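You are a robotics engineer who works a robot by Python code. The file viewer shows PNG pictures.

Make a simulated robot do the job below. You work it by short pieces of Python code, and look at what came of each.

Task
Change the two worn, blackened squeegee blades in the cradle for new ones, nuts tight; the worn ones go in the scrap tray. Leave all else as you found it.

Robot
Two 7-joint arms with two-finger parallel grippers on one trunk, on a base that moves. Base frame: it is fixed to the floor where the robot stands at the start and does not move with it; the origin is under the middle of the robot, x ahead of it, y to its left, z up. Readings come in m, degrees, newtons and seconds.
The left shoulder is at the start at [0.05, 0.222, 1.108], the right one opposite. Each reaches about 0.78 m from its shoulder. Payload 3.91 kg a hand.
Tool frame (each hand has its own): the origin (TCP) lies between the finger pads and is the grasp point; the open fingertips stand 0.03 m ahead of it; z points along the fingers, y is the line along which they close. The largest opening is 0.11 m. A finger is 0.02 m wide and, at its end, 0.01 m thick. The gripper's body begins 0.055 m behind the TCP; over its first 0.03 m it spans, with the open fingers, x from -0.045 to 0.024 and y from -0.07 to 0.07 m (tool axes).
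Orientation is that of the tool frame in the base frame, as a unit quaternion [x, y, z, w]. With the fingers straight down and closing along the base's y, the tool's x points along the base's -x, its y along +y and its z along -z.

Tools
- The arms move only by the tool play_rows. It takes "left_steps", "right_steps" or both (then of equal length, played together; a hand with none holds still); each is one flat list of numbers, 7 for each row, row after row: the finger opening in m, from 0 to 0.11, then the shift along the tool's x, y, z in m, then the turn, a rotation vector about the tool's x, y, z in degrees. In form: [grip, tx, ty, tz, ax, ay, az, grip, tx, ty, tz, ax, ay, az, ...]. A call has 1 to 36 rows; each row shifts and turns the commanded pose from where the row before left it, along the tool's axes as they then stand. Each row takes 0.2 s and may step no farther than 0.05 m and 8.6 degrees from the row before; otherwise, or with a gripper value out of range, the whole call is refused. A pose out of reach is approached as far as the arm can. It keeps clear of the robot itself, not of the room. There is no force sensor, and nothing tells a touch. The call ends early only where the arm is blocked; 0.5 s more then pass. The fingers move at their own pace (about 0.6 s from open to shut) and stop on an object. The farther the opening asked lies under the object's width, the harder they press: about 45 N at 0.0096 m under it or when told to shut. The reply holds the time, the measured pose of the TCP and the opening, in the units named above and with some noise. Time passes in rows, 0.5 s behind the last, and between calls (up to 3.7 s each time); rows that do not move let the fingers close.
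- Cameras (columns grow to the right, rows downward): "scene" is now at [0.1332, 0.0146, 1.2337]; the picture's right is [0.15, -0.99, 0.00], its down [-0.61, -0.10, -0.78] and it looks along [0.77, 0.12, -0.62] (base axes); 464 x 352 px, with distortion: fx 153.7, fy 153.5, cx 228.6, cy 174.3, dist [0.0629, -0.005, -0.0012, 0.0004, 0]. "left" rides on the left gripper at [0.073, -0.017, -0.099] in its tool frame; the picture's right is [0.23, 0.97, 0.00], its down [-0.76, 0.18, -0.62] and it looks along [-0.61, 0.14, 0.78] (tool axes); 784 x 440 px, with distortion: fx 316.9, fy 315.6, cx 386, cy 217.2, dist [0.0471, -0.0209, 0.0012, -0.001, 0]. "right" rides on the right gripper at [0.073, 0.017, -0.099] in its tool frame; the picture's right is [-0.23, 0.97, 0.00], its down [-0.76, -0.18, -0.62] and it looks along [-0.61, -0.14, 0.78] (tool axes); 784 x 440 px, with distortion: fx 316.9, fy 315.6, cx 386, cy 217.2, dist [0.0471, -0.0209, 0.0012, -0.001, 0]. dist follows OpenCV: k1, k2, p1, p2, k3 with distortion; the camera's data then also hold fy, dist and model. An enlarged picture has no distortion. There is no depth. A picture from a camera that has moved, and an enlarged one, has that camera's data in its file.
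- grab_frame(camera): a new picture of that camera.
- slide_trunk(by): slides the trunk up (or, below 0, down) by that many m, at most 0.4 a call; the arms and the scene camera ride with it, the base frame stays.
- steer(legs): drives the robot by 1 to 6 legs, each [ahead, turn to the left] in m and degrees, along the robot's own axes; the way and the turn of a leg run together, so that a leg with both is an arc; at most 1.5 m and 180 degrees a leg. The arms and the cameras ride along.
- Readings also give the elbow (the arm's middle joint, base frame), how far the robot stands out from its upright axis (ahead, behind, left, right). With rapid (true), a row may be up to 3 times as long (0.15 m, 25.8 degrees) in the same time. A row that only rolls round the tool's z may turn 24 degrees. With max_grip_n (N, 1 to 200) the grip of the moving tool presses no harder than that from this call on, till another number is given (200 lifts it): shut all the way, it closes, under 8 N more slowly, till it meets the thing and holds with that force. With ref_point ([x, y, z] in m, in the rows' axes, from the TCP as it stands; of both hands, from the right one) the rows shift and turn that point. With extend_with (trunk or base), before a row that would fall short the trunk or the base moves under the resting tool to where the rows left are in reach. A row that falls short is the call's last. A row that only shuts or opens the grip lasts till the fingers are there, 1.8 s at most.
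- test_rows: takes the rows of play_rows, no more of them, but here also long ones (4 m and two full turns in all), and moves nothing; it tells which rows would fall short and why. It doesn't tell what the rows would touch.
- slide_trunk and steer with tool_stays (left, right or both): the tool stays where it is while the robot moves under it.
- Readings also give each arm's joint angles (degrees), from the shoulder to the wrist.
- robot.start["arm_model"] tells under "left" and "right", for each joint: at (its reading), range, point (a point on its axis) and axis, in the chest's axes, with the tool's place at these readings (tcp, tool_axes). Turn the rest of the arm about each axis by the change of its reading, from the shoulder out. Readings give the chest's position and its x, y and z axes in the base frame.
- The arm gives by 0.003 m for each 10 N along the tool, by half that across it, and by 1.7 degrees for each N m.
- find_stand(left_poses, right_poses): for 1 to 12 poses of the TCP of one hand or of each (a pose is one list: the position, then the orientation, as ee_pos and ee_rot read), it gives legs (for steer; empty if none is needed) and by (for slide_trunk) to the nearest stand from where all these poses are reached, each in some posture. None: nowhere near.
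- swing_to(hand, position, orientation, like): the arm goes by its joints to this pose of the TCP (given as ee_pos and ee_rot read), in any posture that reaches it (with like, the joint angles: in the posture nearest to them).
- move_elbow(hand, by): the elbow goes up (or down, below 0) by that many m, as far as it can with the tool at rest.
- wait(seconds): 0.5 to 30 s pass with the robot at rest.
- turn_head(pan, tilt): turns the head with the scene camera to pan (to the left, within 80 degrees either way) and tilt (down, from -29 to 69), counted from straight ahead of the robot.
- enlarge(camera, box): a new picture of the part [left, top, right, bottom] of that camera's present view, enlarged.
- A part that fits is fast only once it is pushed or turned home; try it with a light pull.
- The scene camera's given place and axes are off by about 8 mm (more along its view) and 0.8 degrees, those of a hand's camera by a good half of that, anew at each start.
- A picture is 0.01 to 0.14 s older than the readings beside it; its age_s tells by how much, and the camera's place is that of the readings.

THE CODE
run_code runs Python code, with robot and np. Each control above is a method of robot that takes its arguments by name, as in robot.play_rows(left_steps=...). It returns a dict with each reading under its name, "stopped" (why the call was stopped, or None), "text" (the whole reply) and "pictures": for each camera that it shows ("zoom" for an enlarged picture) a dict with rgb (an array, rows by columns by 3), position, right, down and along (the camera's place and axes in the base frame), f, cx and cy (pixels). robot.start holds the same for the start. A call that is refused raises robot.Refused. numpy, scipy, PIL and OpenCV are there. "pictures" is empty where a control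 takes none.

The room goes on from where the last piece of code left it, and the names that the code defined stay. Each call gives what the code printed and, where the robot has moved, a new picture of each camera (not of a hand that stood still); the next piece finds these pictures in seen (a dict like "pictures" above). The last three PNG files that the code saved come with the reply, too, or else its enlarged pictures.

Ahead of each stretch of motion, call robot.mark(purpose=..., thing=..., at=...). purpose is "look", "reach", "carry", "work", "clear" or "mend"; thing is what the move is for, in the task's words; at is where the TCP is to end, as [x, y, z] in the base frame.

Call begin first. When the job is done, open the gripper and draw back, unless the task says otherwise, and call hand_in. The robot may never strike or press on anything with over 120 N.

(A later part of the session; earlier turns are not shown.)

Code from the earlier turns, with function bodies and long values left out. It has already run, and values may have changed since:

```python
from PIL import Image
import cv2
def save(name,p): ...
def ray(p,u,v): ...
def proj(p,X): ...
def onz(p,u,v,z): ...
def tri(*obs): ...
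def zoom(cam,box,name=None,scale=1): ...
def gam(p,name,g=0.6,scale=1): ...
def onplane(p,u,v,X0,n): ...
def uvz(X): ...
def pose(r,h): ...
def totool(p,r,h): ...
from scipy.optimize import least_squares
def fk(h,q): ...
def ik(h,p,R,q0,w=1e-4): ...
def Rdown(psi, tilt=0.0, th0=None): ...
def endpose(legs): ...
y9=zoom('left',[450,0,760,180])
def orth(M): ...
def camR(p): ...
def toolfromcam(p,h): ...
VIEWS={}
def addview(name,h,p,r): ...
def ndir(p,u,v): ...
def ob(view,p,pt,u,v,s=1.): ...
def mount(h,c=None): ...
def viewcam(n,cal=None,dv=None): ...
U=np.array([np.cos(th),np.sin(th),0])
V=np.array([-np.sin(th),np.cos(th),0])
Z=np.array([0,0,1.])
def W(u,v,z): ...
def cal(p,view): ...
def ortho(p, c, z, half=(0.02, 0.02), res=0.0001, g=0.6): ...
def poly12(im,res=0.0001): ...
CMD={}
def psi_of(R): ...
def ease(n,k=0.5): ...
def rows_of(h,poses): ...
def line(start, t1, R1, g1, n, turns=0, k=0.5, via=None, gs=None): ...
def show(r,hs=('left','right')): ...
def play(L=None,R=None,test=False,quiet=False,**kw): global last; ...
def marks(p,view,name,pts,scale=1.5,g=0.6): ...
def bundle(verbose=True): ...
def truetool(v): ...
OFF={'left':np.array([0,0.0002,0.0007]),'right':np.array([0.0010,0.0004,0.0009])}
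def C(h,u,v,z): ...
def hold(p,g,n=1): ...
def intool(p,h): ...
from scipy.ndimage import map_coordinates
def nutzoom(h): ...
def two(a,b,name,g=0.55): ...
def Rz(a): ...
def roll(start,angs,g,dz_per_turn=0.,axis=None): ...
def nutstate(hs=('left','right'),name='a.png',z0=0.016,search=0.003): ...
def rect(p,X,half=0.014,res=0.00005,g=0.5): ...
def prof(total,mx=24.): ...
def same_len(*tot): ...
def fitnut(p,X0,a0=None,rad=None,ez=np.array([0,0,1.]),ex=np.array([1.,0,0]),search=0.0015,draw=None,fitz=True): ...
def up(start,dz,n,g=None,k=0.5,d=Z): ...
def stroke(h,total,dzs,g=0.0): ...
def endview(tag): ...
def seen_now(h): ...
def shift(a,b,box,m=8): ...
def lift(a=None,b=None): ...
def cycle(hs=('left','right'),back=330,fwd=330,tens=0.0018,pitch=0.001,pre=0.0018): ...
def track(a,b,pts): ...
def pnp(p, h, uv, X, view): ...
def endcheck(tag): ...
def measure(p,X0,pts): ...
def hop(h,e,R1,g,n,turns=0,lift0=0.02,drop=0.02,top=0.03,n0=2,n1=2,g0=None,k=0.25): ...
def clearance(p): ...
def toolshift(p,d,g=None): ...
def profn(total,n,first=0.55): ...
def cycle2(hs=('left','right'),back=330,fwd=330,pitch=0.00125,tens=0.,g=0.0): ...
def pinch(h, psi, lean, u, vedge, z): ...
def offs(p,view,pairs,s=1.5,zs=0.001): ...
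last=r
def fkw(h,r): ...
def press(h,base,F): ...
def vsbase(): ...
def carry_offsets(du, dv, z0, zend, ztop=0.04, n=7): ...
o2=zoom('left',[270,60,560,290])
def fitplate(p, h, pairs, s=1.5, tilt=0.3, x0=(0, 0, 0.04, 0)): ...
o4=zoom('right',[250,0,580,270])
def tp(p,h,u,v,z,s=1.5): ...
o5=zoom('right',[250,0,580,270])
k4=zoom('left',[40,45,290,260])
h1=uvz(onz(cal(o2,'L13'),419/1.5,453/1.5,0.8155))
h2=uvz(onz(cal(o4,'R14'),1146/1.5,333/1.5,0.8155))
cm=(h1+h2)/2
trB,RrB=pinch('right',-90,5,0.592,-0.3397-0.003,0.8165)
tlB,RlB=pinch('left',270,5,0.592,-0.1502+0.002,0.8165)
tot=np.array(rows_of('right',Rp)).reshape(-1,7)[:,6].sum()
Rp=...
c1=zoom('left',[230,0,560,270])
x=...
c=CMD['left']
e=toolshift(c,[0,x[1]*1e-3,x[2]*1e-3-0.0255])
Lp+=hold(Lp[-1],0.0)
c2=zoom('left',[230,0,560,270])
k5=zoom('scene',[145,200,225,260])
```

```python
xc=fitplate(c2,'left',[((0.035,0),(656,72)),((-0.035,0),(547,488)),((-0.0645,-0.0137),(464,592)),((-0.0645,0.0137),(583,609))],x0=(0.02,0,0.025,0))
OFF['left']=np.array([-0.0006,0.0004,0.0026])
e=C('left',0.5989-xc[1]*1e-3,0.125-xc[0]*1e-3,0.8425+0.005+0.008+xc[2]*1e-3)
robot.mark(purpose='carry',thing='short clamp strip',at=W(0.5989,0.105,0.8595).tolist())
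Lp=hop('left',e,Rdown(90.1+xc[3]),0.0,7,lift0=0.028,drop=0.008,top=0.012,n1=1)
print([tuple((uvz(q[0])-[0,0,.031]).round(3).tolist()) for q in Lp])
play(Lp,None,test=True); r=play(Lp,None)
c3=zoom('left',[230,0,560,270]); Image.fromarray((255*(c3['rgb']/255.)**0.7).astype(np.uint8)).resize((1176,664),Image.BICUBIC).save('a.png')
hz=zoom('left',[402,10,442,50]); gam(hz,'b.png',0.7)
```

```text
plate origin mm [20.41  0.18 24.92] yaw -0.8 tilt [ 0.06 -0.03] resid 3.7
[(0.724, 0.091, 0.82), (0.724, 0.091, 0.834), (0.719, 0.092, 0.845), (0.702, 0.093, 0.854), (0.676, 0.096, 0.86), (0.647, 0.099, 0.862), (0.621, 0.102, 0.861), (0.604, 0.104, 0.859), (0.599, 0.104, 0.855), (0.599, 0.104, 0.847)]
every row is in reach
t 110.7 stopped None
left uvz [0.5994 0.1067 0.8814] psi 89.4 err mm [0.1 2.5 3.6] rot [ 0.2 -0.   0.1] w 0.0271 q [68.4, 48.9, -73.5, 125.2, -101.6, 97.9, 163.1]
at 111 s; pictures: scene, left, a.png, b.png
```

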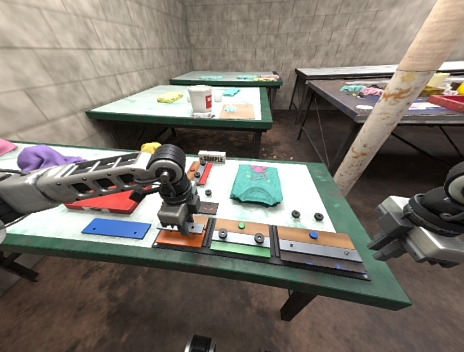

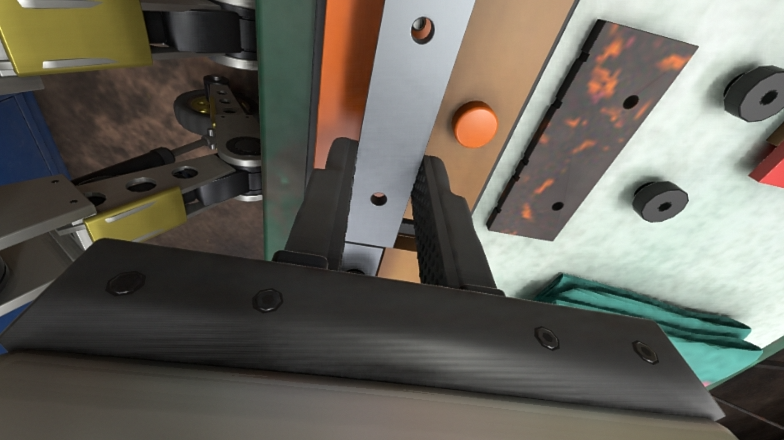

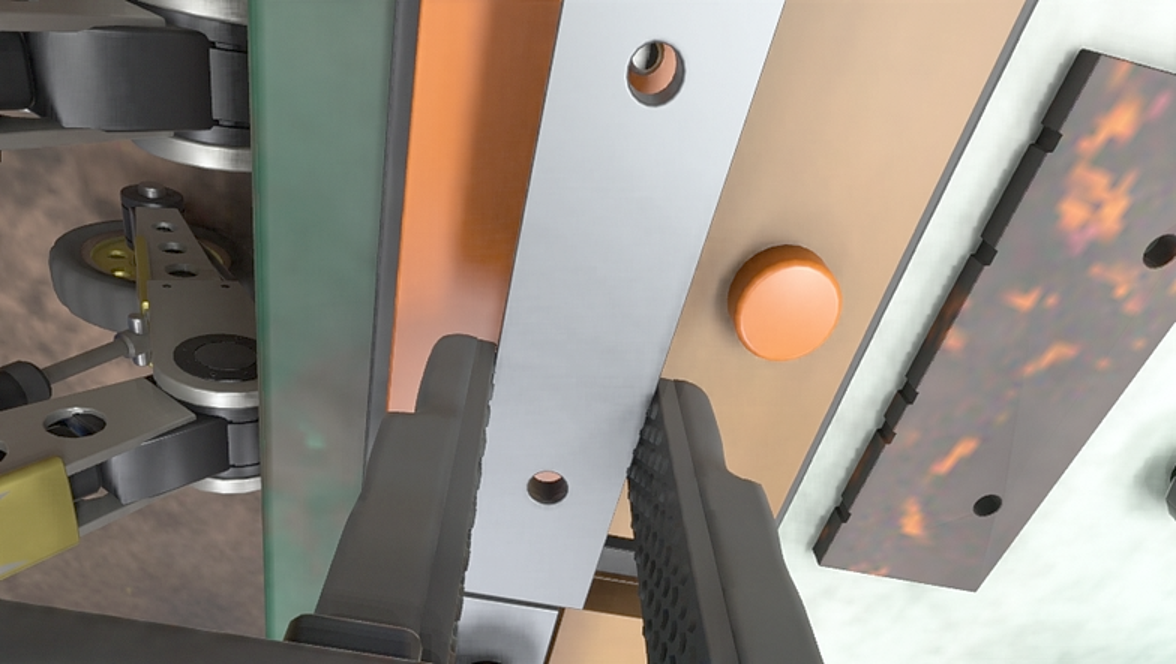

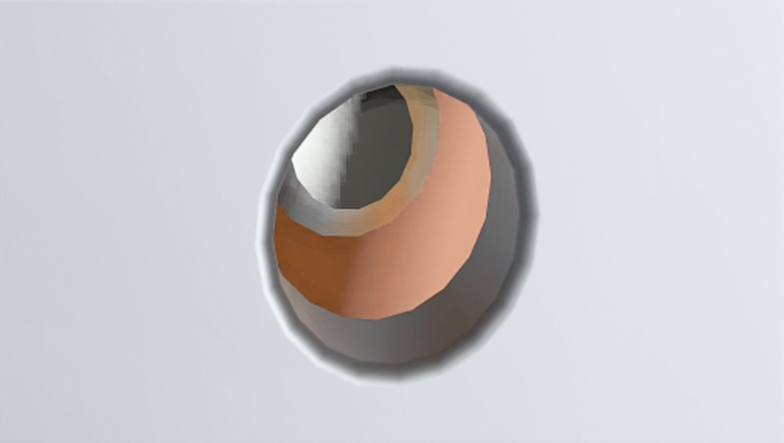

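```python
zt=uvz(toolfromcam(c3,'left')[0])[2]*0.5+0.8814*0.5; print(zt, uvz(toolfromcam(c3,'left')[0]))
H1,H2=tp(hz,'left',397,224,.0252,1),tp(c3,'left',547,488,.0252); print('holes',H1,H2,np.degrees(np.arctan2((H1-H2)[1],(H1-H2)[0])))
a,b=tp(c3,'left',785,0,.0252),tp(c3,'left',583,609,.0252); print('strip edge',a,b,np.degrees(np.arctan2((a-b)[1],(a-b)[0])))
st1=tp(hz,'left',352,141,zt-.8425,1); print('stud1',st1)
def edge_pts(p,a,b,n=25,w=5,s=1.5,pol=0):
    g=cv2.GaussianBlur((255*(p['rgb']/255.)**0.6).astype(np.float32),(0,0),0.7); a=(np.array(a)+.5)/s-.5; b=(np.array(b)+.5)/s-.5; d=(b-a)/np.linalg.norm(b-a); nn=np.array([-d[1],d[0]]); ds=np.arange(-w,w+.01,0.1); out=[]
    for t in np.linspace(0.05,0.95,n):
        Q=a+(b-a)*t+ds[:,None]*nn; v=np.stack([map_coordinates(g[...,c],[Q[:,1],Q[:,0]],order=1,mode='nearest') for c in range(3)],1)
        gr=np.linalg.norm(v[10:]-v[:-10],axis=1); out.append(Q[5+gr.argmax()])
    return np.array(out)
def edge_line(p,h,a,b,z,**k):
    Q=np.array([tp(p,h,u,v,z,1) for u,v in edge_pts(p,a,b,**k)]); o=least_squares(lambda c:c[0]+c[1]*Q[:,0]-Q[:,1],np.polyfit(Q[:,0],Q[:,1],1)[::-1],loss='cauchy',f_scale=0.05)
    print('  edge y0 %.2f angle %.2f (x %.0f..%.0f) rms %.2f'%(o.x[0],np.degrees(np.arctan(o.x[1])),Q[:,0].min(),Q[:,0].max(),np.median(np.abs(o.fun)))); return o.x
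edge_line(c3,'left',(1025,0),(773,516),zt-.8286,w=3); edge_line(c3,'left',(420,0),(388,410),zt-.8223,w=3); edge_line(c3,'left',(785,0),(660,378),.0252,w=3); edge_line(c3,'left',(563,0),(497,340),.0252,w=3);
```

```text
0.8809299826202832 [0.5991 0.1044 0.8805]
holes [55.3197 -0.1856 25.2   ] [-14.7993  -0.0201  25.2   ] -0.13521209077010227
strip edge [66.8676 13.551  25.2   ] [-44.1525  14.1807  25.2   ] -0.3249772629143516
stud1 [55.6038 -0.534  38.43  ]
  edge y0 58.03 angle -0.91 (x -22..71) rms 0.05
  edge y0 -35.25 angle -1.03 (x -20..50) rms 0.09
  edge y0 13.65 angle -0.16 (x 16..65) rms 0.04
  edge y0 -13.78 angle -0.24 (x 16..59) rms 0.05
at 111 s; pictures: none, as the robot has not moved
```

```python
def align(h,hole,stud,dyaw):
    c=CMD[h]; Rr=Rz(dyaw); d=np.r_[(np.array(stud)-Rr@np.array(hole))[:2],0]*1e-3; print('shift mm',d*1e3,'yaw',dyaw)
    return (c[0]+c[1]@d,c[1]@Rr,c[2])
c=align('left',H1,st1,-0.78)
Lp=[(c[0]-Z*d,c[1],0.0) for d in (0.002,0.005,0.008,0.011,0.015,0.019,0.0217)]
r=play(Lp,None)
c4=zoom('left',[230,0,560,270]); k5=zoom('scene',[145,200,225,260]); Image.fromarray((255*(c4['rgb']/255.)**0.7).astype(np.uint8)).resize((1176,664),Image.BICUBIC).save('a.png')
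```

```text
shift mm [0.2917 0.4046 0.    ] yaw -0.78
t 112.4 stopped None
left uvz [0.5983 0.1046 0.8603] psi 90.1 err mm [-1.4  0.1  4.2] rot [-0.2 -0.1  0. ] w 0.0271 q [65.8, 49.0, -75.1, 124.4, -105.2, 95.4, 163.0]
at 112 s; pictures: scene, left, a.png
```

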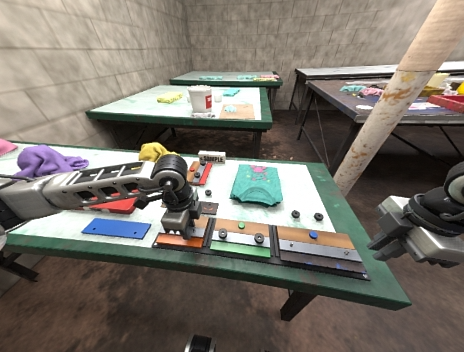

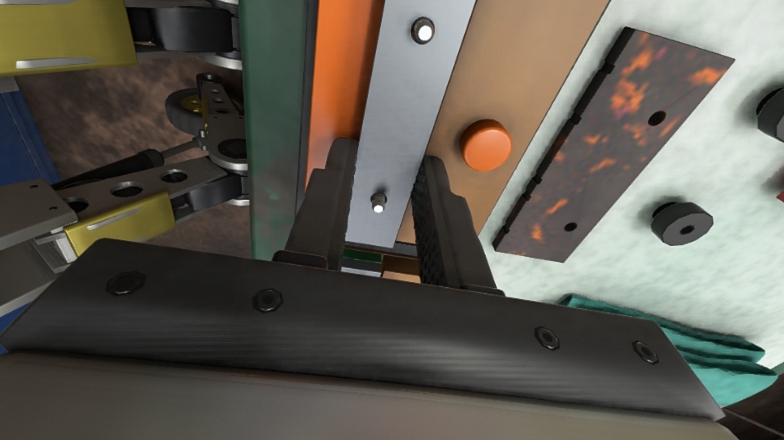

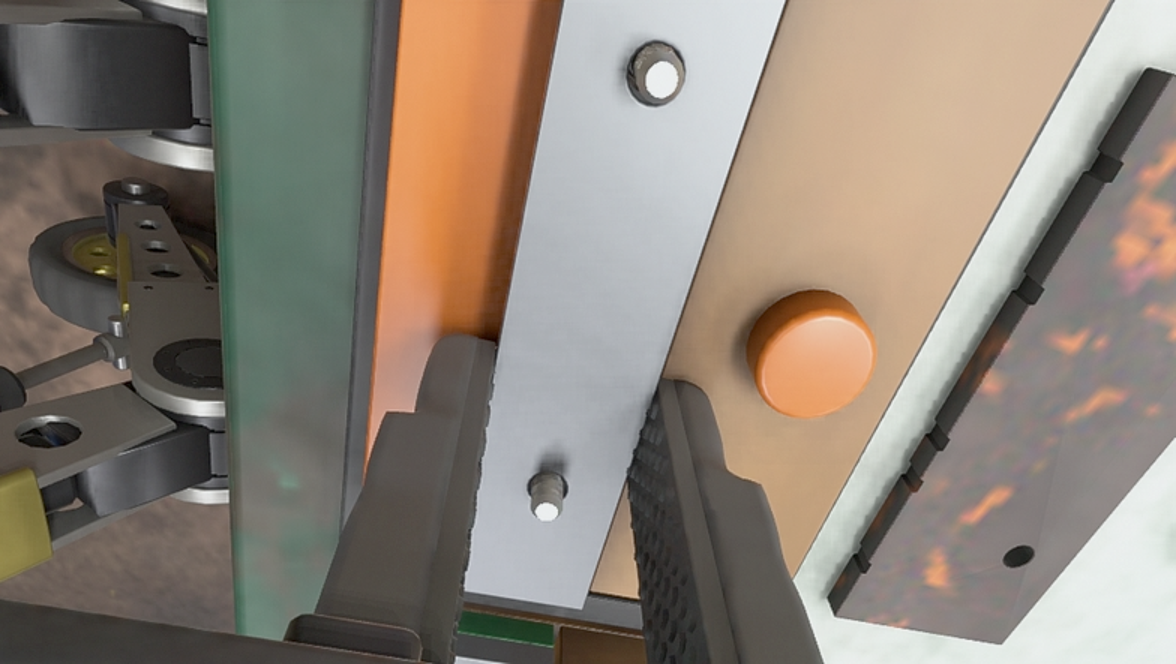

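```python
c5=zoom('left',[470,10,760,280]); addview('L16','left',c5,last); Image.fromarray((255*(c5['rgb']/255.)**0.7).astype(np.uint8)).resize((1176,664),Image.BICUBIC).save('a.png')
Image.fromarray((255*(y9['rgb']/255.)**0.7).astype(np.uint8)).resize((1176,664),Image.BICUBIC).save('b.png')
def grid(p,c,z,half,res,name,step=0.02):
    im=ortho(p,c,z,half,res,0.7).copy()
    for u in np.arange(np.ceil((c[0]-half[0])/step)*step,c[0]+half[0],step):
        y=int((c[0]+half[0]-u)/res); cv2.line(im,(0,y),(im.shape[1],y),(0,0,255),1); cv2.putText(im,'%.2f'%u,(2,y-2),0,0.4,(0,0,0))
    for v in np.arange(np.ceil((c[1]-half[1])/step)*step,c[1]+half[1],step):
        x=int((c[1]+half[1]-v)/res); cv2.line(im,(x,0),(x,im.shape[0]),(0,0,255),1); cv2.putText(im,'%.2f'%v,(x+2,12),0,0.4,(0,0,0))
    Image.fromarray(im).save(name)
grid(cal(y9,'L1'),(0.735,0.45),0.803,(0.1,0.15),0.00028,'c.png')
```

```text
at 112 s; pictures: a.png, b.png, c.png
```

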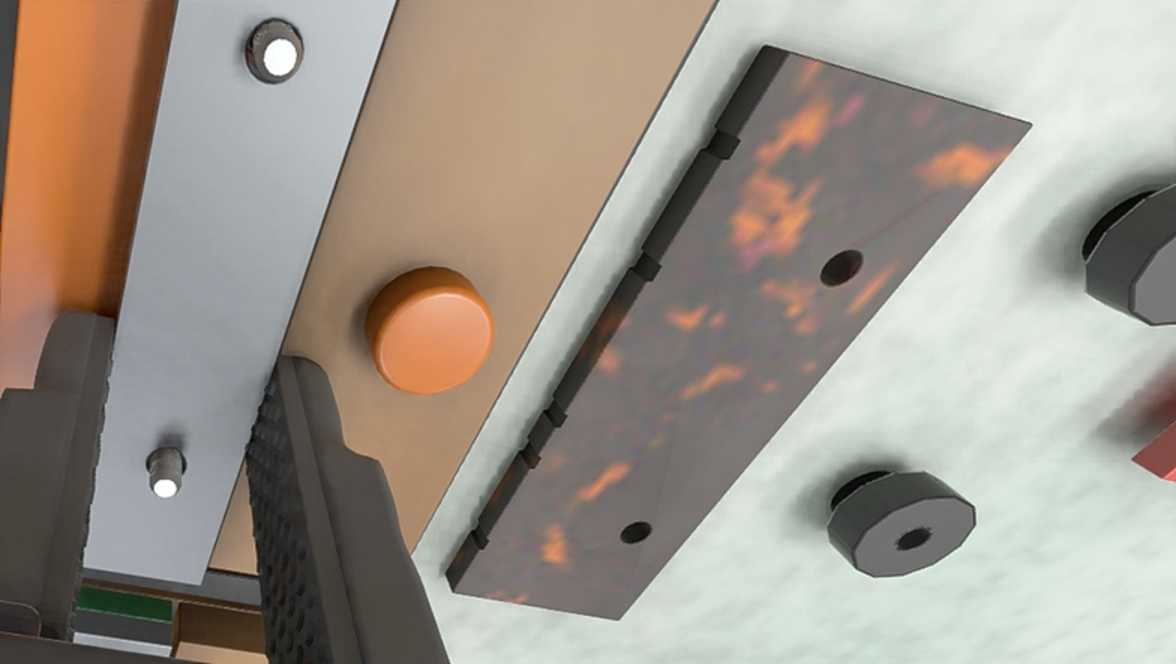

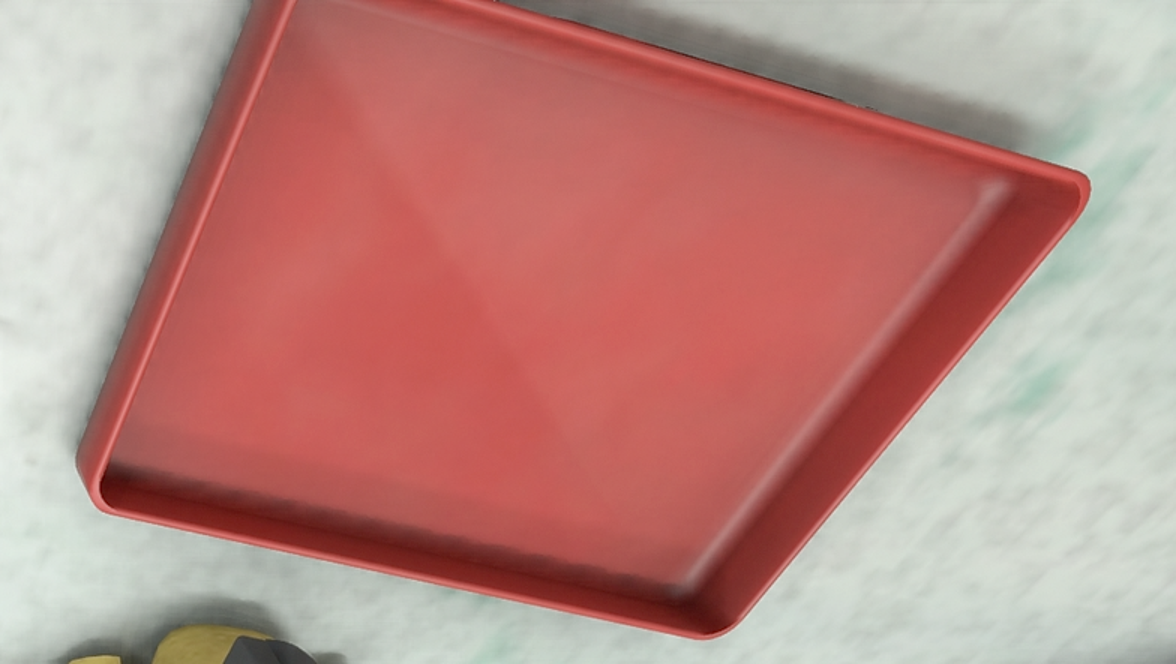

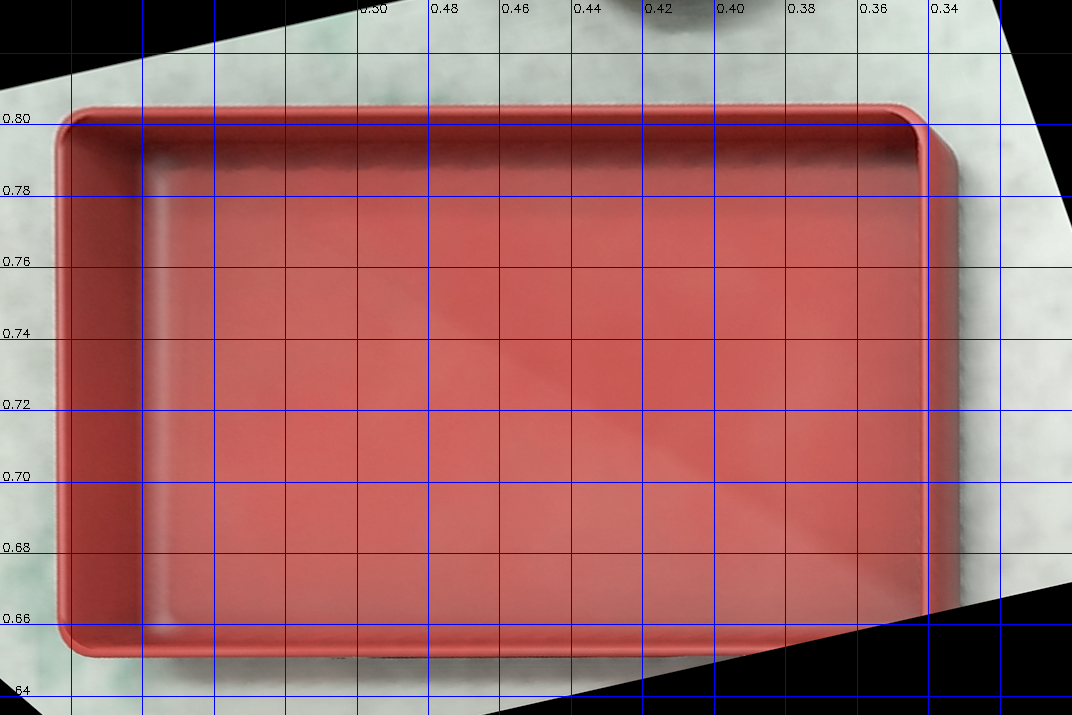

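```python
q=cal(c5,'L16'); cs=np.array([uvz(onz(q,u/1.5,v/1.5,0.8075)) for u,v in [(790,53),(1031,125),(620,620),(453,592)]]); print(cs)
wc=cs.mean(0); d=(cs[0]+cs[1]-cs[2]-cs[3]); wa=np.degrees(np.arctan2(d[1],d[0])); print(wc,wa)
OFF['left']=np.array([-0.001,0.0005,0.0032])
robot.mark(purpose='clear',thing='short clamp strip',at=(CMD['left'][0]+Z*0.025).tolist())
r=play(hold(CMD['left'],0.034)+up(CMD['left'],0.022,2,g=0.034,k=0),None,quiet=True)
robot.mark(purpose='reach',thing='worn short blade',at=W(wc[0],wc[1],0.8325).tolist())
Lp=hop('left',C('left',wc[0]+0.0007,wc[1],0.848),Rdown(wa),0.058,6,n0=0,drop=0.016,top=0.006,n1=2)
print([tuple((uvz(q[0])-[0,0,.027]).round(3).tolist()) for q in Lp])
r=play(Lp,None)
c6=zoom('left',[200,0,560,270]); Image.fromarray((255*(c6['rgb']/255.)**0.7).astype(np.uint8)).resize((1176,664),Image.BICUBIC).save('a.png')
k5=zoom('scene',[145,200,225,260],'b.png',2)
```

```text
[[0.6855 0.1749 0.8075]
 [0.7343 0.1749 0.8075]
 [0.7353 0.0466 0.8075]
 [0.6858 0.0464 0.8075]]
[0.7102 0.1107 0.8075] 90.28952104103534
[(0.606, 0.105, 0.853), (0.626, 0.106, 0.854), (0.656, 0.107, 0.853), (0.686, 0.109, 0.849), (0.706, 0.11, 0.842), (0.712, 0.11, 0.834), (0.712, 0.11, 0.823), (0.712, 0.11, 0.818)]
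t 115.7 stopped None
left uvz [0.7121 0.1108 0.8476] psi 90.1 err mm [0.2 0.6 2.8] rot [-0.2 -0.1 -0.2] w 0.0577 q [69.6, 39.5, -75.6, 96.6, -105.6, 92.6, 145.2]
at 116 s; pictures: scene, left, a.png, b.png
```

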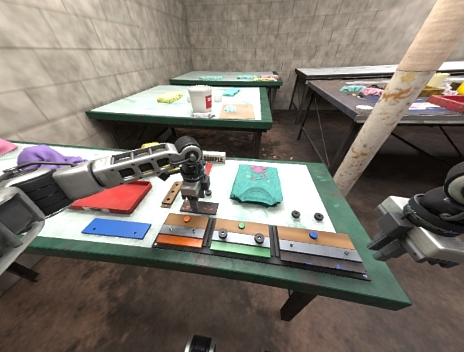

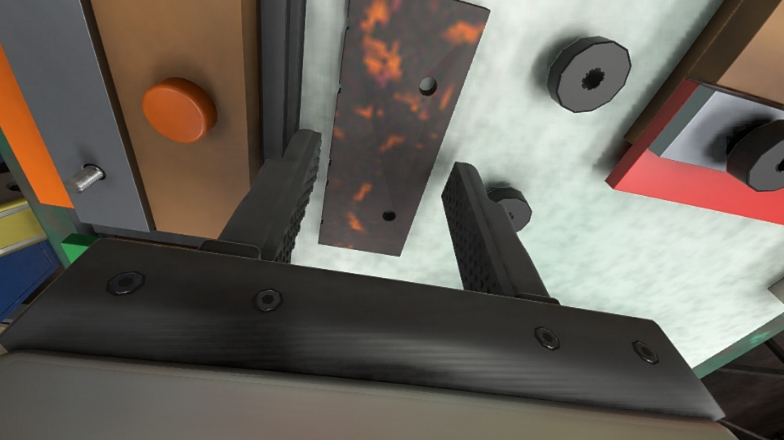

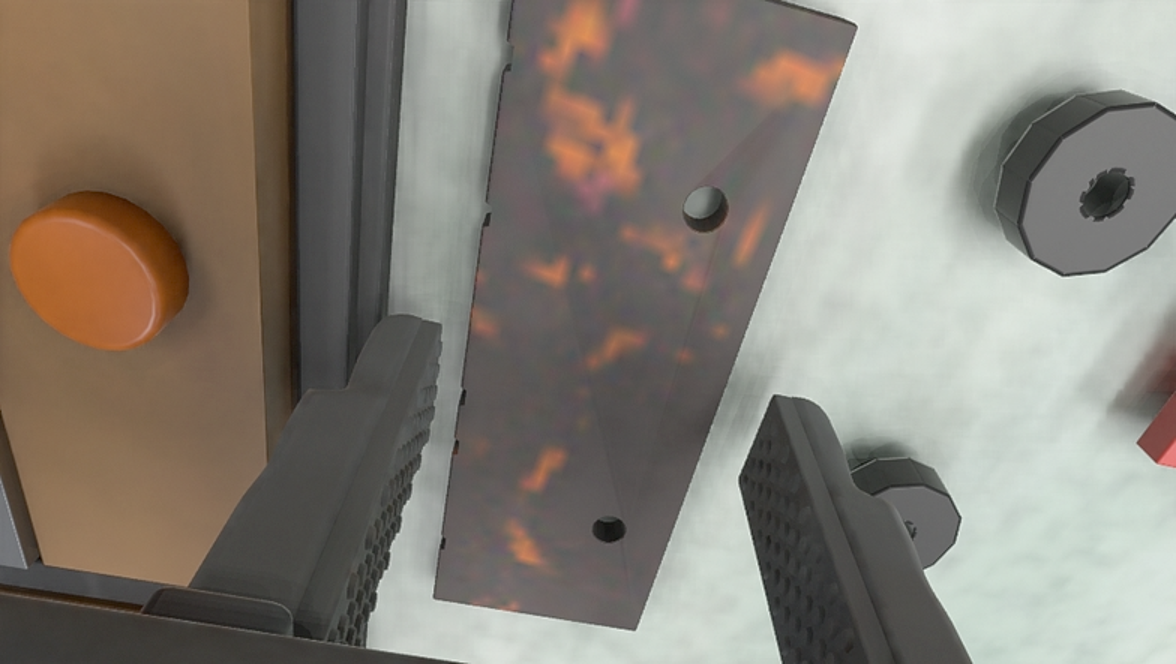

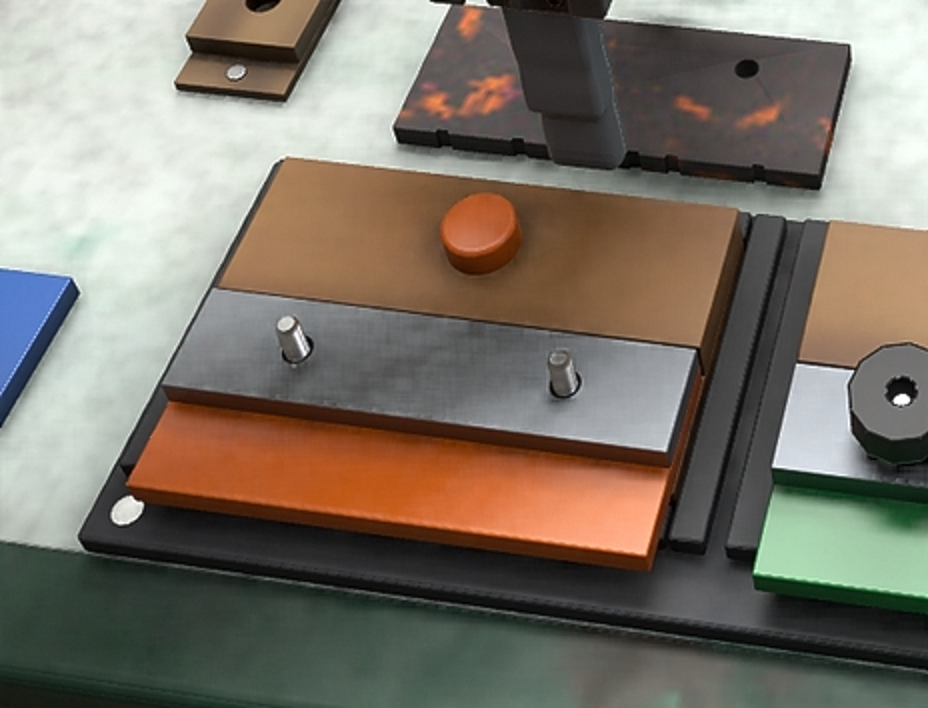

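```python
x=fitplate(c6,'left',[((0.035,0.011),(705,209)),((-0.035,0.011),(609,529)),((-0.0645,-0.0247),(433,598)),((-0.0645,0.0247),(636,631)),((0.0645,0.0247),(857,26))],x0=(0,0,0.04,0))
print('cradle edge',tp(c6,'left',389,310,x[2]*1e-3+0.0075),tp(c6,'left',389,310,x[2]*1e-3+0.0015))
c=CMD['left']; e=toolshift(c,[0,x[1]*1e-3+0.0005,x[2]*1e-3-0.0245])
Lp=line(c,e[0],c[1]@Rz(x[3]),0.057,3); Lp+=hold(Lp[-1],0.0)
r=play(Lp,None)
if 0.046<r['left_gripper_width']<0.051:
    robot.mark(purpose='carry',thing='worn short blade to the scrap tray',at=W(0.748,0.43,0.836).tolist())
    Lp=hop('left',C('left',0.747,0.43,0.845),Rdown(90),0.0,10,lift0=0.03,drop=0.022,top=0.025,n1=2)
    print([tuple((uvz(q[0])-[0,0,.0295]).round(3).tolist()) for q in Lp])
    r=play(Lp,None,rapid=True)
    c7=zoom('left',[130,0,700,300]); Image.fromarray((255*(c7['rgb']/255.)**0.7).astype(np.uint8)).resize((1176,664),Image.BICUBIC).save('a.png')
```

```text
plate origin mm [ 0.18 -1.18 39.85] yaw -0.03 tilt [-0.01  0.02] resid 0.4
cradle edge [  2.0068 -41.7478  47.3458] [  4.8617 -40.6796  41.3458]
t 117.4 stopped None
left uvz [0.71   0.1091 0.8315] psi 90.4 err mm [-1.2 -1.1  2. ] rot [-0.1 -0.1  0.1] w 0.0489 q [68.0, 39.2, -76.4, 96.1, -106.9, 91.0, 145.4]
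[(0.711, 0.11, 0.815), (0.711, 0.11, 0.83), (0.712, 0.116, 0.837), (0.714, 0.136, 0.843), (0.718, 0.171, 0.848), (0.724, 0.217, 0.851), (0.73, 0.27, 0.853), (0.736, 0.323, 0.852), (0.741, 0.369, 0.849), (0.745, 0.403, 0.845), (0.747, 0.423, 0.84), (0.748, 0.429, 0.834), (0.748, 0.429, 0.82), (0.748, 0.429, 0.812)]
t 120.6 stopped None
left uvz [0.7481 0.4306 0.8446] psi 90.4 err mm [0.1 1.1 2.8] rot [-0.1 -0.1  0.4] w 0.0489 q [68.5, 59.7, -69.0, 61.0, -100.4, 86.7, 90.3]
at 121 s; pictures: scene, left, a.png
```

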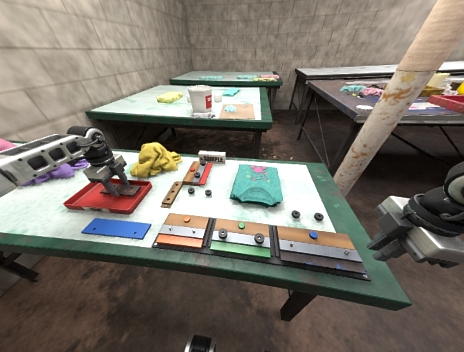

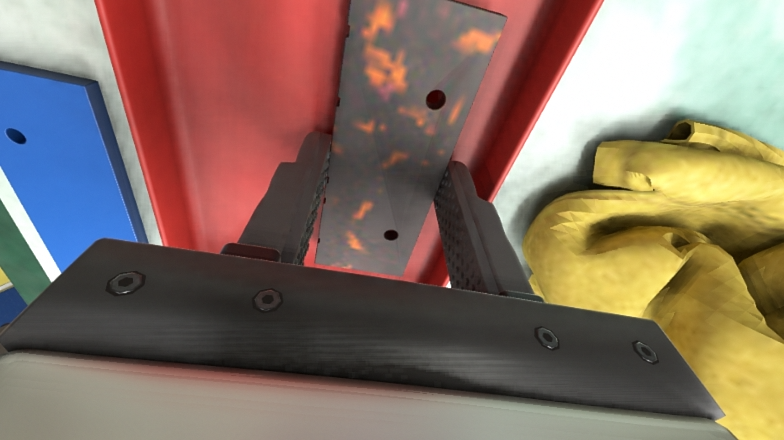

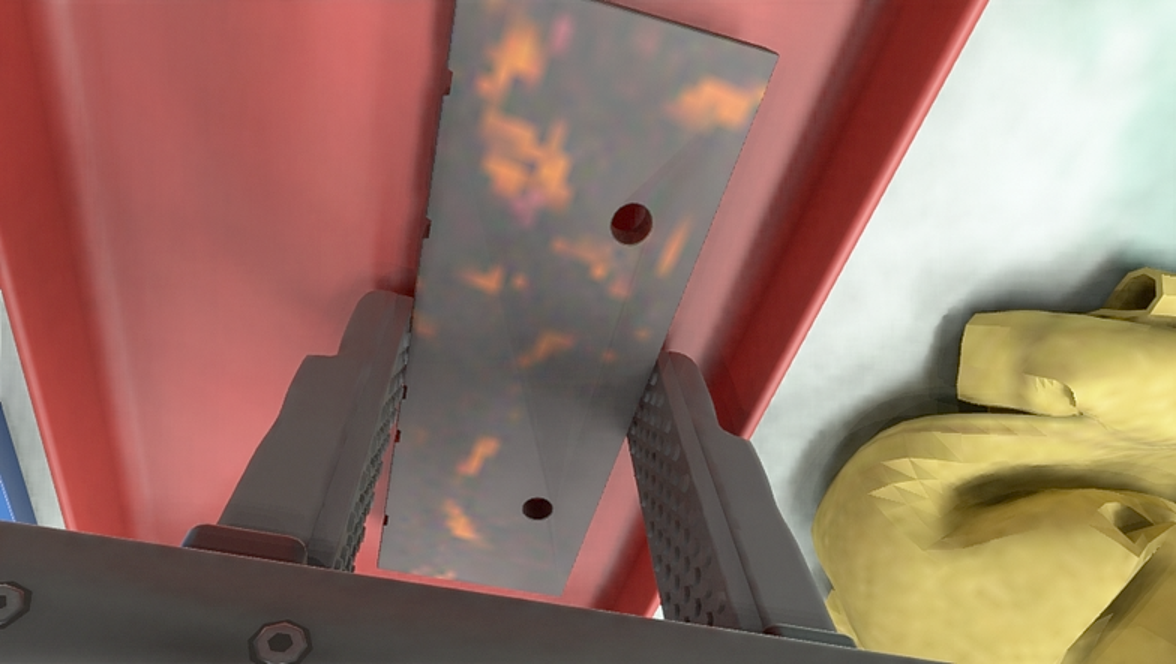

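```python
Lp=up(CMD['left'],-0.0082,2); Lp+=hold(Lp[-1],0.054)
r=play(Lp,None,quiet=True)
robot.mark(purpose='reach',thing='ends of the worn long blade',at=tlB.tolist())
OFF['left']=np.array([-0.0005,0.0003,0.0028]); OFF['right']=np.array([0.0006,-0.0008,0.002])
trB,RrB=pinch('right',-90,5,0.592,-0.3397-0.0025,0.8165); tlB,RlB=pinch('left',270,5,0.592,-0.1502+0.002,0.8165)
Lp=hop('left',tlB+Z*0.019,RlB,0.012,15,lift0=0.04,drop=0.025,top=0.03,n1=2)
tot=np.array(rows_of('left',Lp)).reshape(-1,7)[:,6].sum()
if tot<0: Lp=hop('left',tlB+Z*0.019,RlB,0.012,15,turns=-1,lift0=0.04,drop=0.025,top=0.03,n1=2)
Rp=hold(CMD['right'],0.012,len(Lp)-4)+line(CMD['right'],trB+Z*0.019,RrB,0.012,4)
print(np.array(rows_of('left',Lp)).reshape(-1,7)[:,6].sum(),[tuple((uvz(q[0])-[0,0,.0272]).round(3).tolist()) for q in Lp])
t_=play(Lp+up(Lp[-1],-0.019,1),Rp+up(Rp[-1],-0.019,1),test=True)
```

```text
179.77214834716168 [(0.748, 0.429, 0.826), (0.748, 0.429, 0.846), (0.747, 0.425, 0.853), (0.743, 0.41, 0.859), (0.735, 0.383, 0.865), (0.725, 0.345, 0.87), (0.711, 0.297, 0.875), (0.696, 0.24, 0.878), (0.679, 0.179, 0.88), (0.662, 0.115, 0.881), (0.645, 0.053, 0.88), (0.629, -0.003, 0.879), (0.616, -0.051, 0.876), (0.605, -0.09, 0.872), (0.598, -0.116, 0.868), (0.594, -0.131, 0.864), (0.592, -0.136, 0.86), (0.592, -0.136, 0.843), (0.592, -0.136, 0.835)]
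every row is in reach
at 122 s; pictures: scene, left
```

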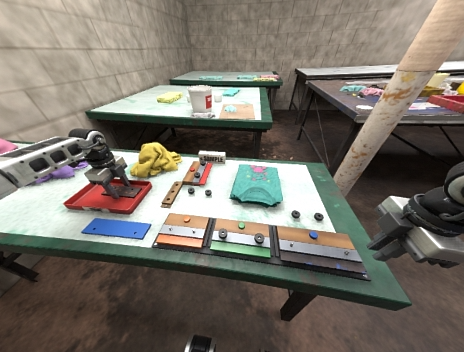

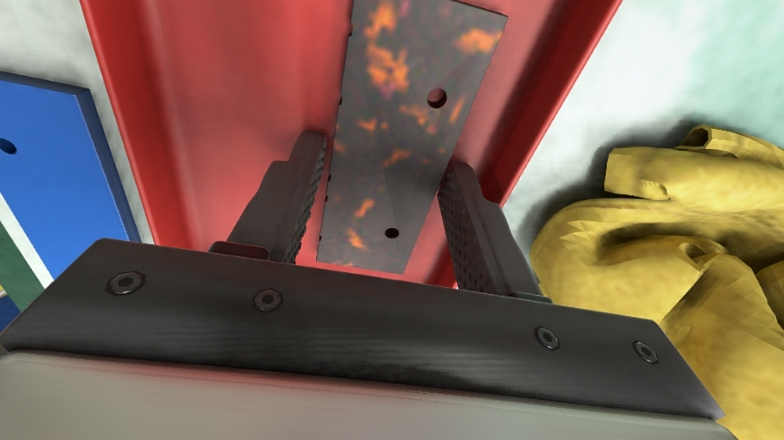

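```python
r=play(Lp,Rp,rapid=True)
w1=zoom('left',[250,40,510,200]); w2=zoom('right',[250,70,520,250])
addview('L17','left',w1,last); addview('R17','right',w2,last)
marks(w1,'L17','a.png',['Bcl_lf','Bcl_lr','Bw_lr',W(0.5631,-0.1502,0.8223),W(0.6145,-0.1502,0.8286),W(.5988,-.1799,.8425),W(0.6566,-0.1247,0.8286),W(0.6145,-0.1247,0.8286)],1.5)
marks(w2,'R17','b.png',['Bbl_rf','Bcl_rf',W(0.6566,-0.3397,0.8286),W(.5987,-.3099,.8425),W(.5987,-.3099,.8305)],1.5)
```

```text
t 125.7 stopped None
left uvz [ 0.5907 -0.1377  0.8642] psi -90.1 err mm [-1.8 -1.7  2.5] rot [-0.1  0.1 -0.2] w 0.0116 q [75.6, 5.0, -86.6, 99.3, -104.2, 89.2, 3.6]
right uvz [ 0.5914 -0.3543  0.8653] psi -89.8 err mm [ 0.  -0.3  2.8] rot [-0.1 -0.2  0.2] w 0.0122 q [109.0, 74.4, -123.2, 123.7, -90.7, 71.0, 136.9]
at 126 s; pictures: scene, right, left, a.png, b.png
```

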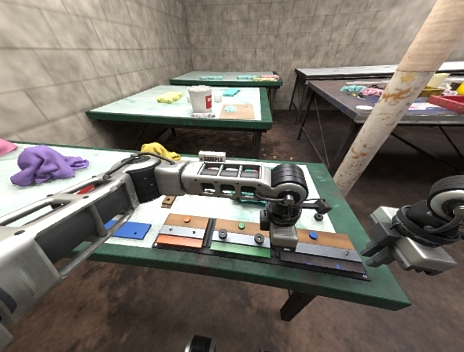

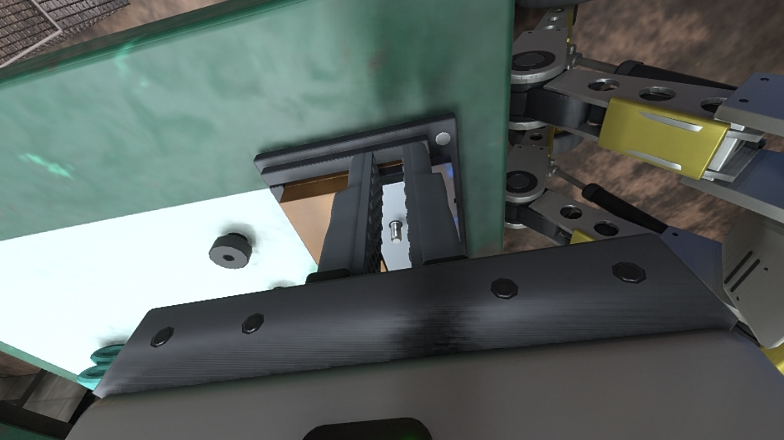

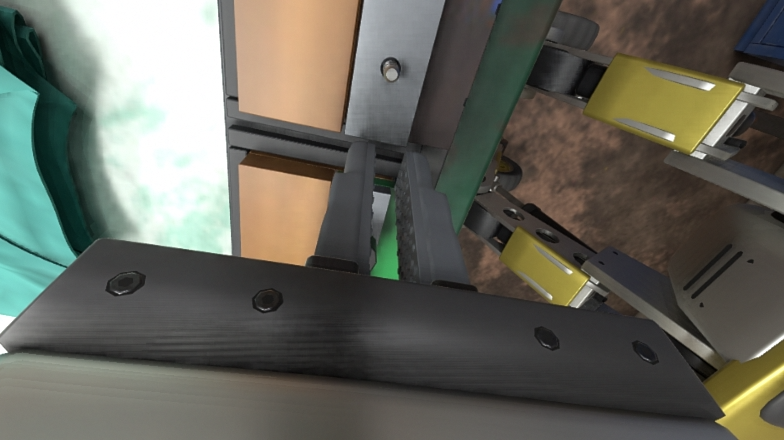

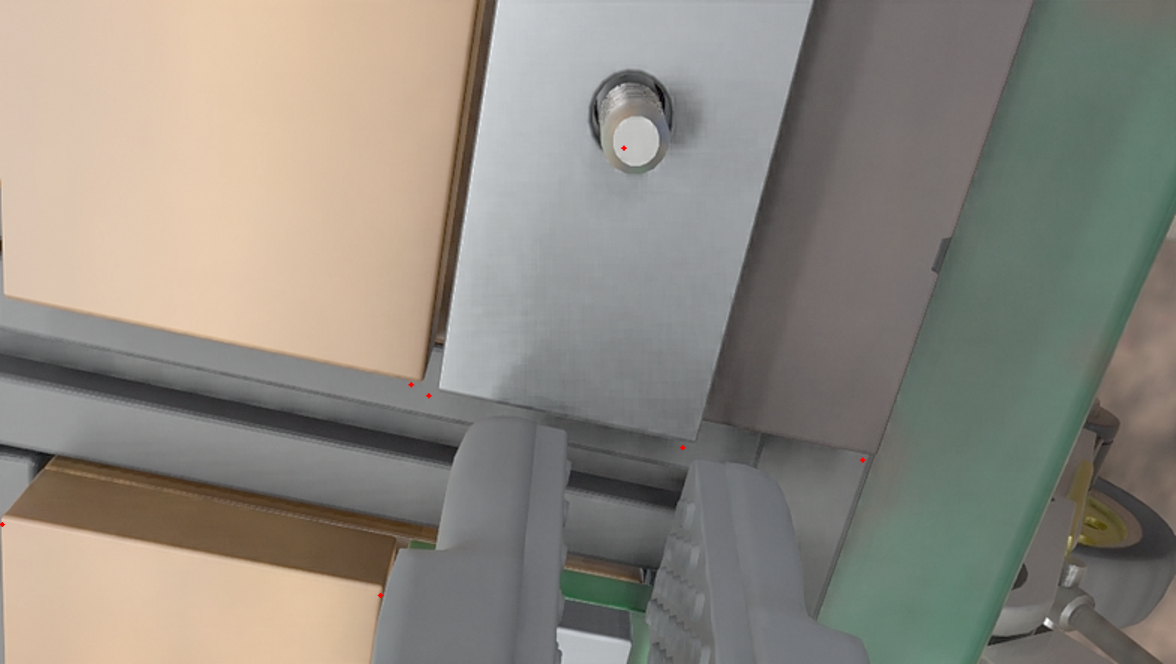

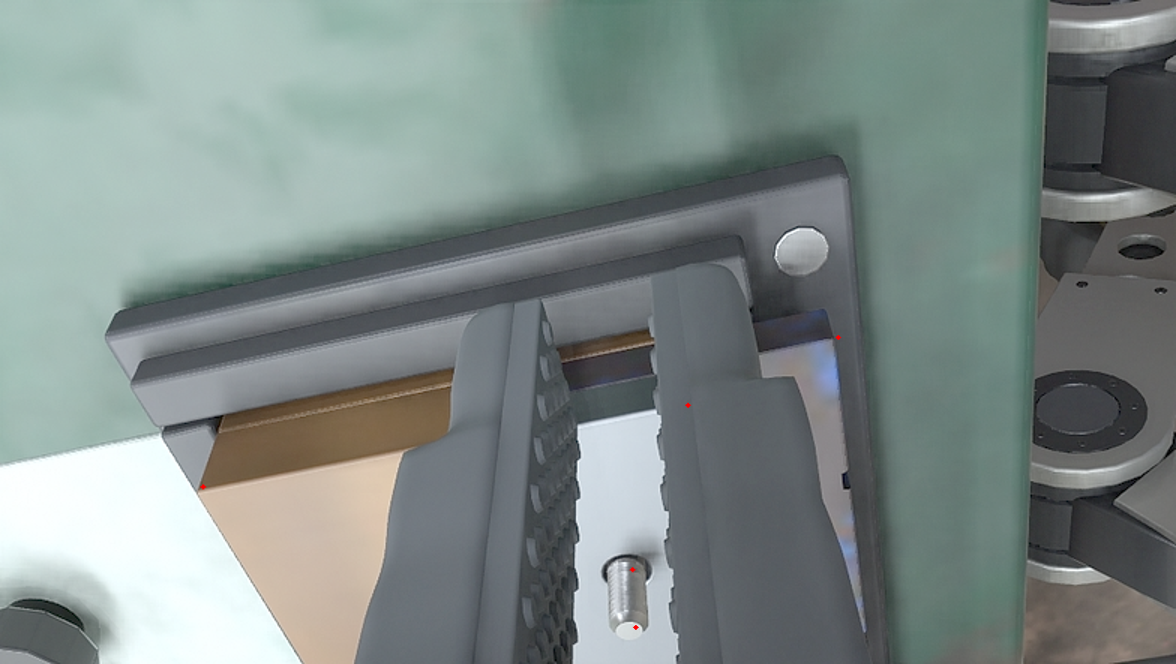

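```python
oL=offs(w1,'L17',[('Bcl_lf',(695,440)),('Bcl_lr',(440,388)),(W(0.5631,-0.1502,0.8223),(876,453)),(W(0.6145,-0.1502,0.8286),(422,379)),(W(.5988,-.1799,.8425),(636,141)),('Bw_lr',(4,295))])
oG=offs(w1,'L17',[(W(0.6566,-0.1247,0.8286),(1,517)),(W(0.6566,-0.1247,0.8143),(45,468)),(W(0.6145,-0.1247,0.8143),(396,545))])
oR=offs(w2,'R17',[('Bbl_rf',(831,338)),(W(0.6566,-0.3397,0.8286),(200,489)),(W(.5987,-.3099,.8425),(628,630)),(W(.5987,-.3099,.8305),(627,569))])
eL=uvz(VIEWS['L17'][1]+VIEWS['L17'][2]@[0.01,0,0.03]); eR=uvz(VIEWS['R17'][1]+VIEWS['R17'][2]@[-0.01,0,0.03]); print(eL,eR)
gapL=eL[1]-(-0.1502+oL[1]); gapG=(-0.1247+oG[1])-(eL[1]+0.0213); gapR=(-0.3397+oR[1])-eR[1]; print('gaps',gapL,gapG,gapR)
dL=W(0.5925+oL[0]-eL[0],(gapG-gapL)/2,0.8167+oL[2]*0.5-eL[2]); dR=W(0.5925+oR[0]-eR[0],0,0.8167+oR[2]*0.5-eR[2]); print(uvz(dL),uvz(dR))
BASE={'left':(CMD['left'][0]+dL-V*(gapL+gapG)/2,CMD['left'][1],0.012),'right':(CMD['right'][0]+dR+V*gapR,CMD['right'][1],0.012)}
offs_=carry_offsets(0.124,0.27,0.014,-0.0135,ztop=0.046,n=13); print(np.array(offs_))
P={h:[press(h,BASE[h],11)]+[(press(h,BASE[h],11)[0]+W(*o),press(h,BASE[h],11)[1],0.012) for o in offs_] for h in BASE}
play(P['left'],P['right'],test=True);
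```

```text
L17 things lie off by (u,v,z) mm [-1.06 -0.89  0.15] resid px 2.6 | tool minus cmd [-1.4  -2.75  2.37]
L17 things lie off by (u,v,z) mm [-0.17 -0.69  0.49] resid px 4.5 | tool minus cmd [-1.4  -2.75  2.37]
R17 things lie off by (u,v,z) mm [ 0.94  0.42 -0.33] resid px 1.3 | tool minus cmd [ 1.28 -0.81  1.92]
[ 0.591  -0.1513  0.8351] [ 0.5927 -0.3422  0.8354]
gaps -0.00022605269311318232 0.004632032580694029 0.002940256328776536
[ 0.0004  0.0024 -0.0183] [ 0.0007 -0.     -0.0189]
[[ 0.      0.      0.028 ]
 [ 0.      0.      0.042 ]
 [ 0.0015  0.0033  0.045 ]
 [ 0.0062  0.0136  0.0478]
 [ 0.0143  0.0312  0.0502]
 [ 0.0254  0.0554  0.052 ]
 [ 0.039   0.0849  0.0529]
 [ 0.0542  0.1179  0.0528]
 [ 0.0698  0.1521  0.0514]
 [ 0.085   0.1851  0.0486]
 [ 0.0986  0.2146  0.0444]
 [ 0.1097  0.2388  0.0388]
 [ 0.1178  0.2564  0.0321]
 [ 0.1225  0.2667  0.0243]
 [ 0.124   0.27    0.016 ]
 [ 0.124   0.27    0.002 ]
 [ 0.124   0.27   -0.0075]
 [ 0.124   0.27   -0.012 ]
 [ 0.124   0.27   -0.0135]]
every row is in reach
at 126 s; pictures: scene
```

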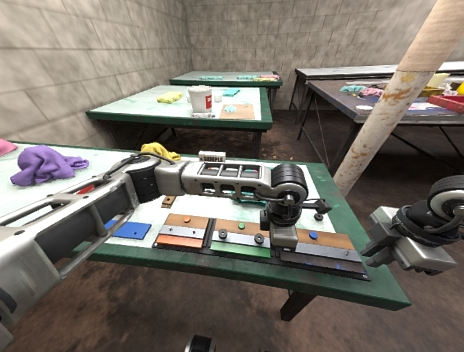

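```python
FB=12
offs_=carry_offsets(0.122,0.33,0.014,-0.0135,ztop=0.046,n=14)
P={h:[press(h,BASE[h],FB)]+[(press(h,BASE[h],FB)[0]+W(*o),press(h,BASE[h],FB)[1],0.012) for o in offs_] for h in BASE}
play(P['left'],P['right'],test=True)
P={}
for h,d in (('left',dL),('right',dR)):
    c=CMD[h]; dh=d*[1,1,0]
    P[h]=[(c[0]+dh+Z*d[2]*s,c[1],0.012) for s in (0.08,0.4,0.8,1)]+[press(h,BASE[h],F) for F in (0,3.5,8,FB)]
r=play(P['left'],P['right']); vsbase()
w5=zoom('left',[250,60,510,220]); w6=zoom('right',[250,100,520,265]); two(w5,w6,'a.png',0.6)
```

```text
every row is in reach
t 127.8 stopped None
left uvz [ 0.5957 -0.1362  0.8458] psi -89.7 err mm [ 2.8 16.5  0.6] rot [ 4.3 -0.   0.3] w 0.0116 q [74.2, 5.3, -87.7, 98.1, -105.8, 87.9, 2.9]
right uvz [ 0.594  -0.3507  0.8448] psi -90.5 err mm [  1.9 -16.6  -0.7] rot [-3.7  0.3 -0.5] w 0.0122 q [105.0, 73.3, -122.2, 122.3, -91.7, 68.6, 137.5]
left vs contact pose [ 2.8 -0.5  2.4] [-0.14 -0.05  0.34]
right vs contact pose [1.9 0.4 1.2] [ 0.73  0.27 -0.46]
at 128 s; pictures: scene, right, left, a.png
```

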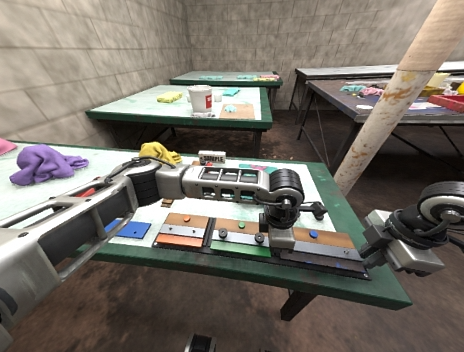

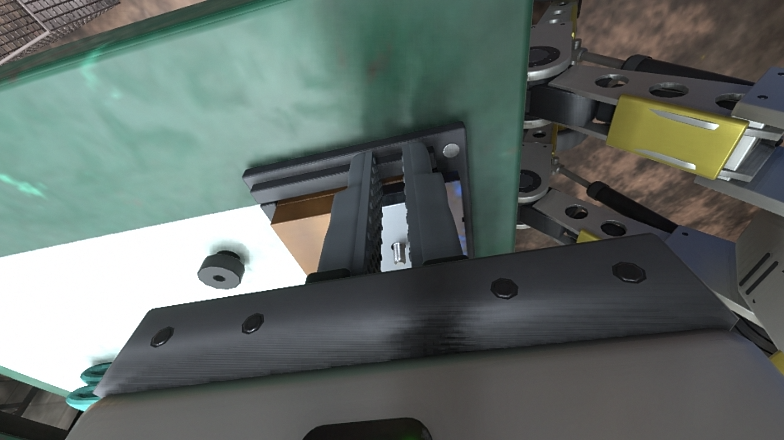

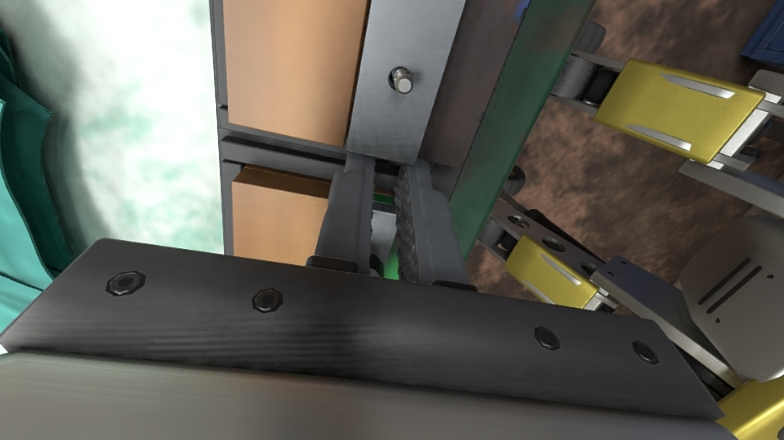

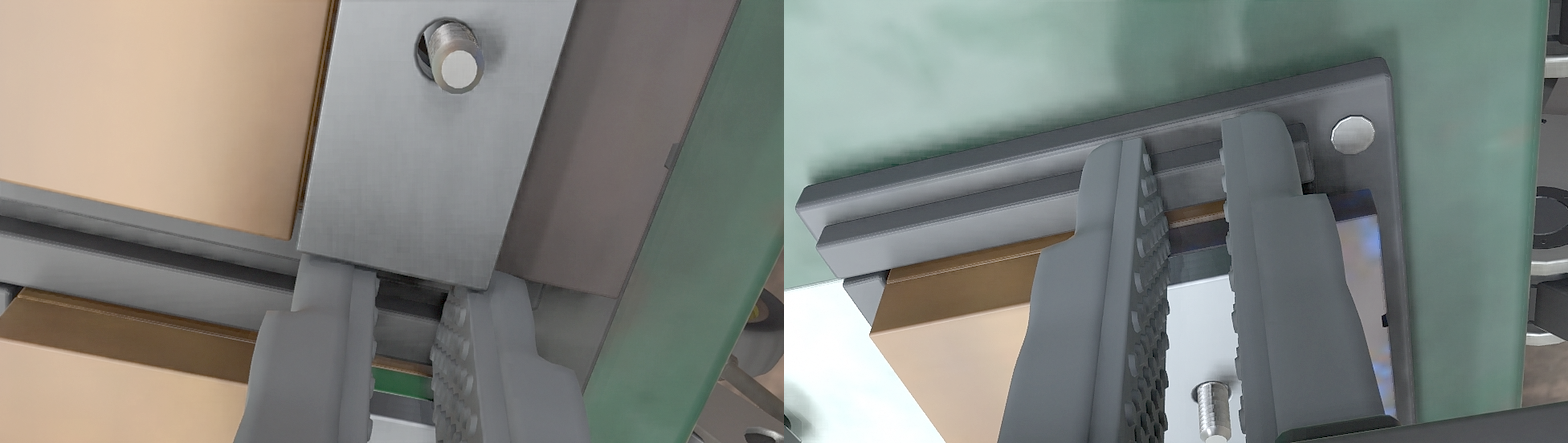

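```python
robot.mark(purpose='carry',thing='worn long blade with its clamp strip',at=(BASE['left'][0]+W(0.122,0.33,-0.0135)).tolist())
BASE['left']=(BASE['left'][0]-U*0.003,)+BASE['left'][1:]; BASE['right']=(BASE['right'][0]-U*0.0007,)+BASE['right'][1:]
P={h:[(press(h,BASE[h],FB)[0]+Z*z,CMD[h][1],0.012) for z in (0.001,0.005,0.010,0.014)] for h in BASE}
r=play(P['left'],P['right'])
w5=zoom('left',[250,60,510,220]); w6=zoom('right',[250,100,520,265]); two(w5,w6,'a.png',0.6)
```

```text
t 129.0 stopped None
left uvz [ 0.5936 -0.1358  0.8571] psi -89.3 err mm [ 3.7 16.9 -2.1] rot [ 4.6 -0.   0.7] w 0.0117 q [75.2, 5.1, -86.8, 99.1, -104.7, 89.2, 4.0]
right uvz [ 0.5941 -0.3506  0.8605] psi -90.3 err mm [  2.7 -16.5   1. ] rot [-3.6  0.2 -0.3] w 0.0122 q [106.6, 74.1, -120.8, 123.2, -90.1, 71.0, 137.1]
at 129 s; pictures: scene, right, left, a.png
```

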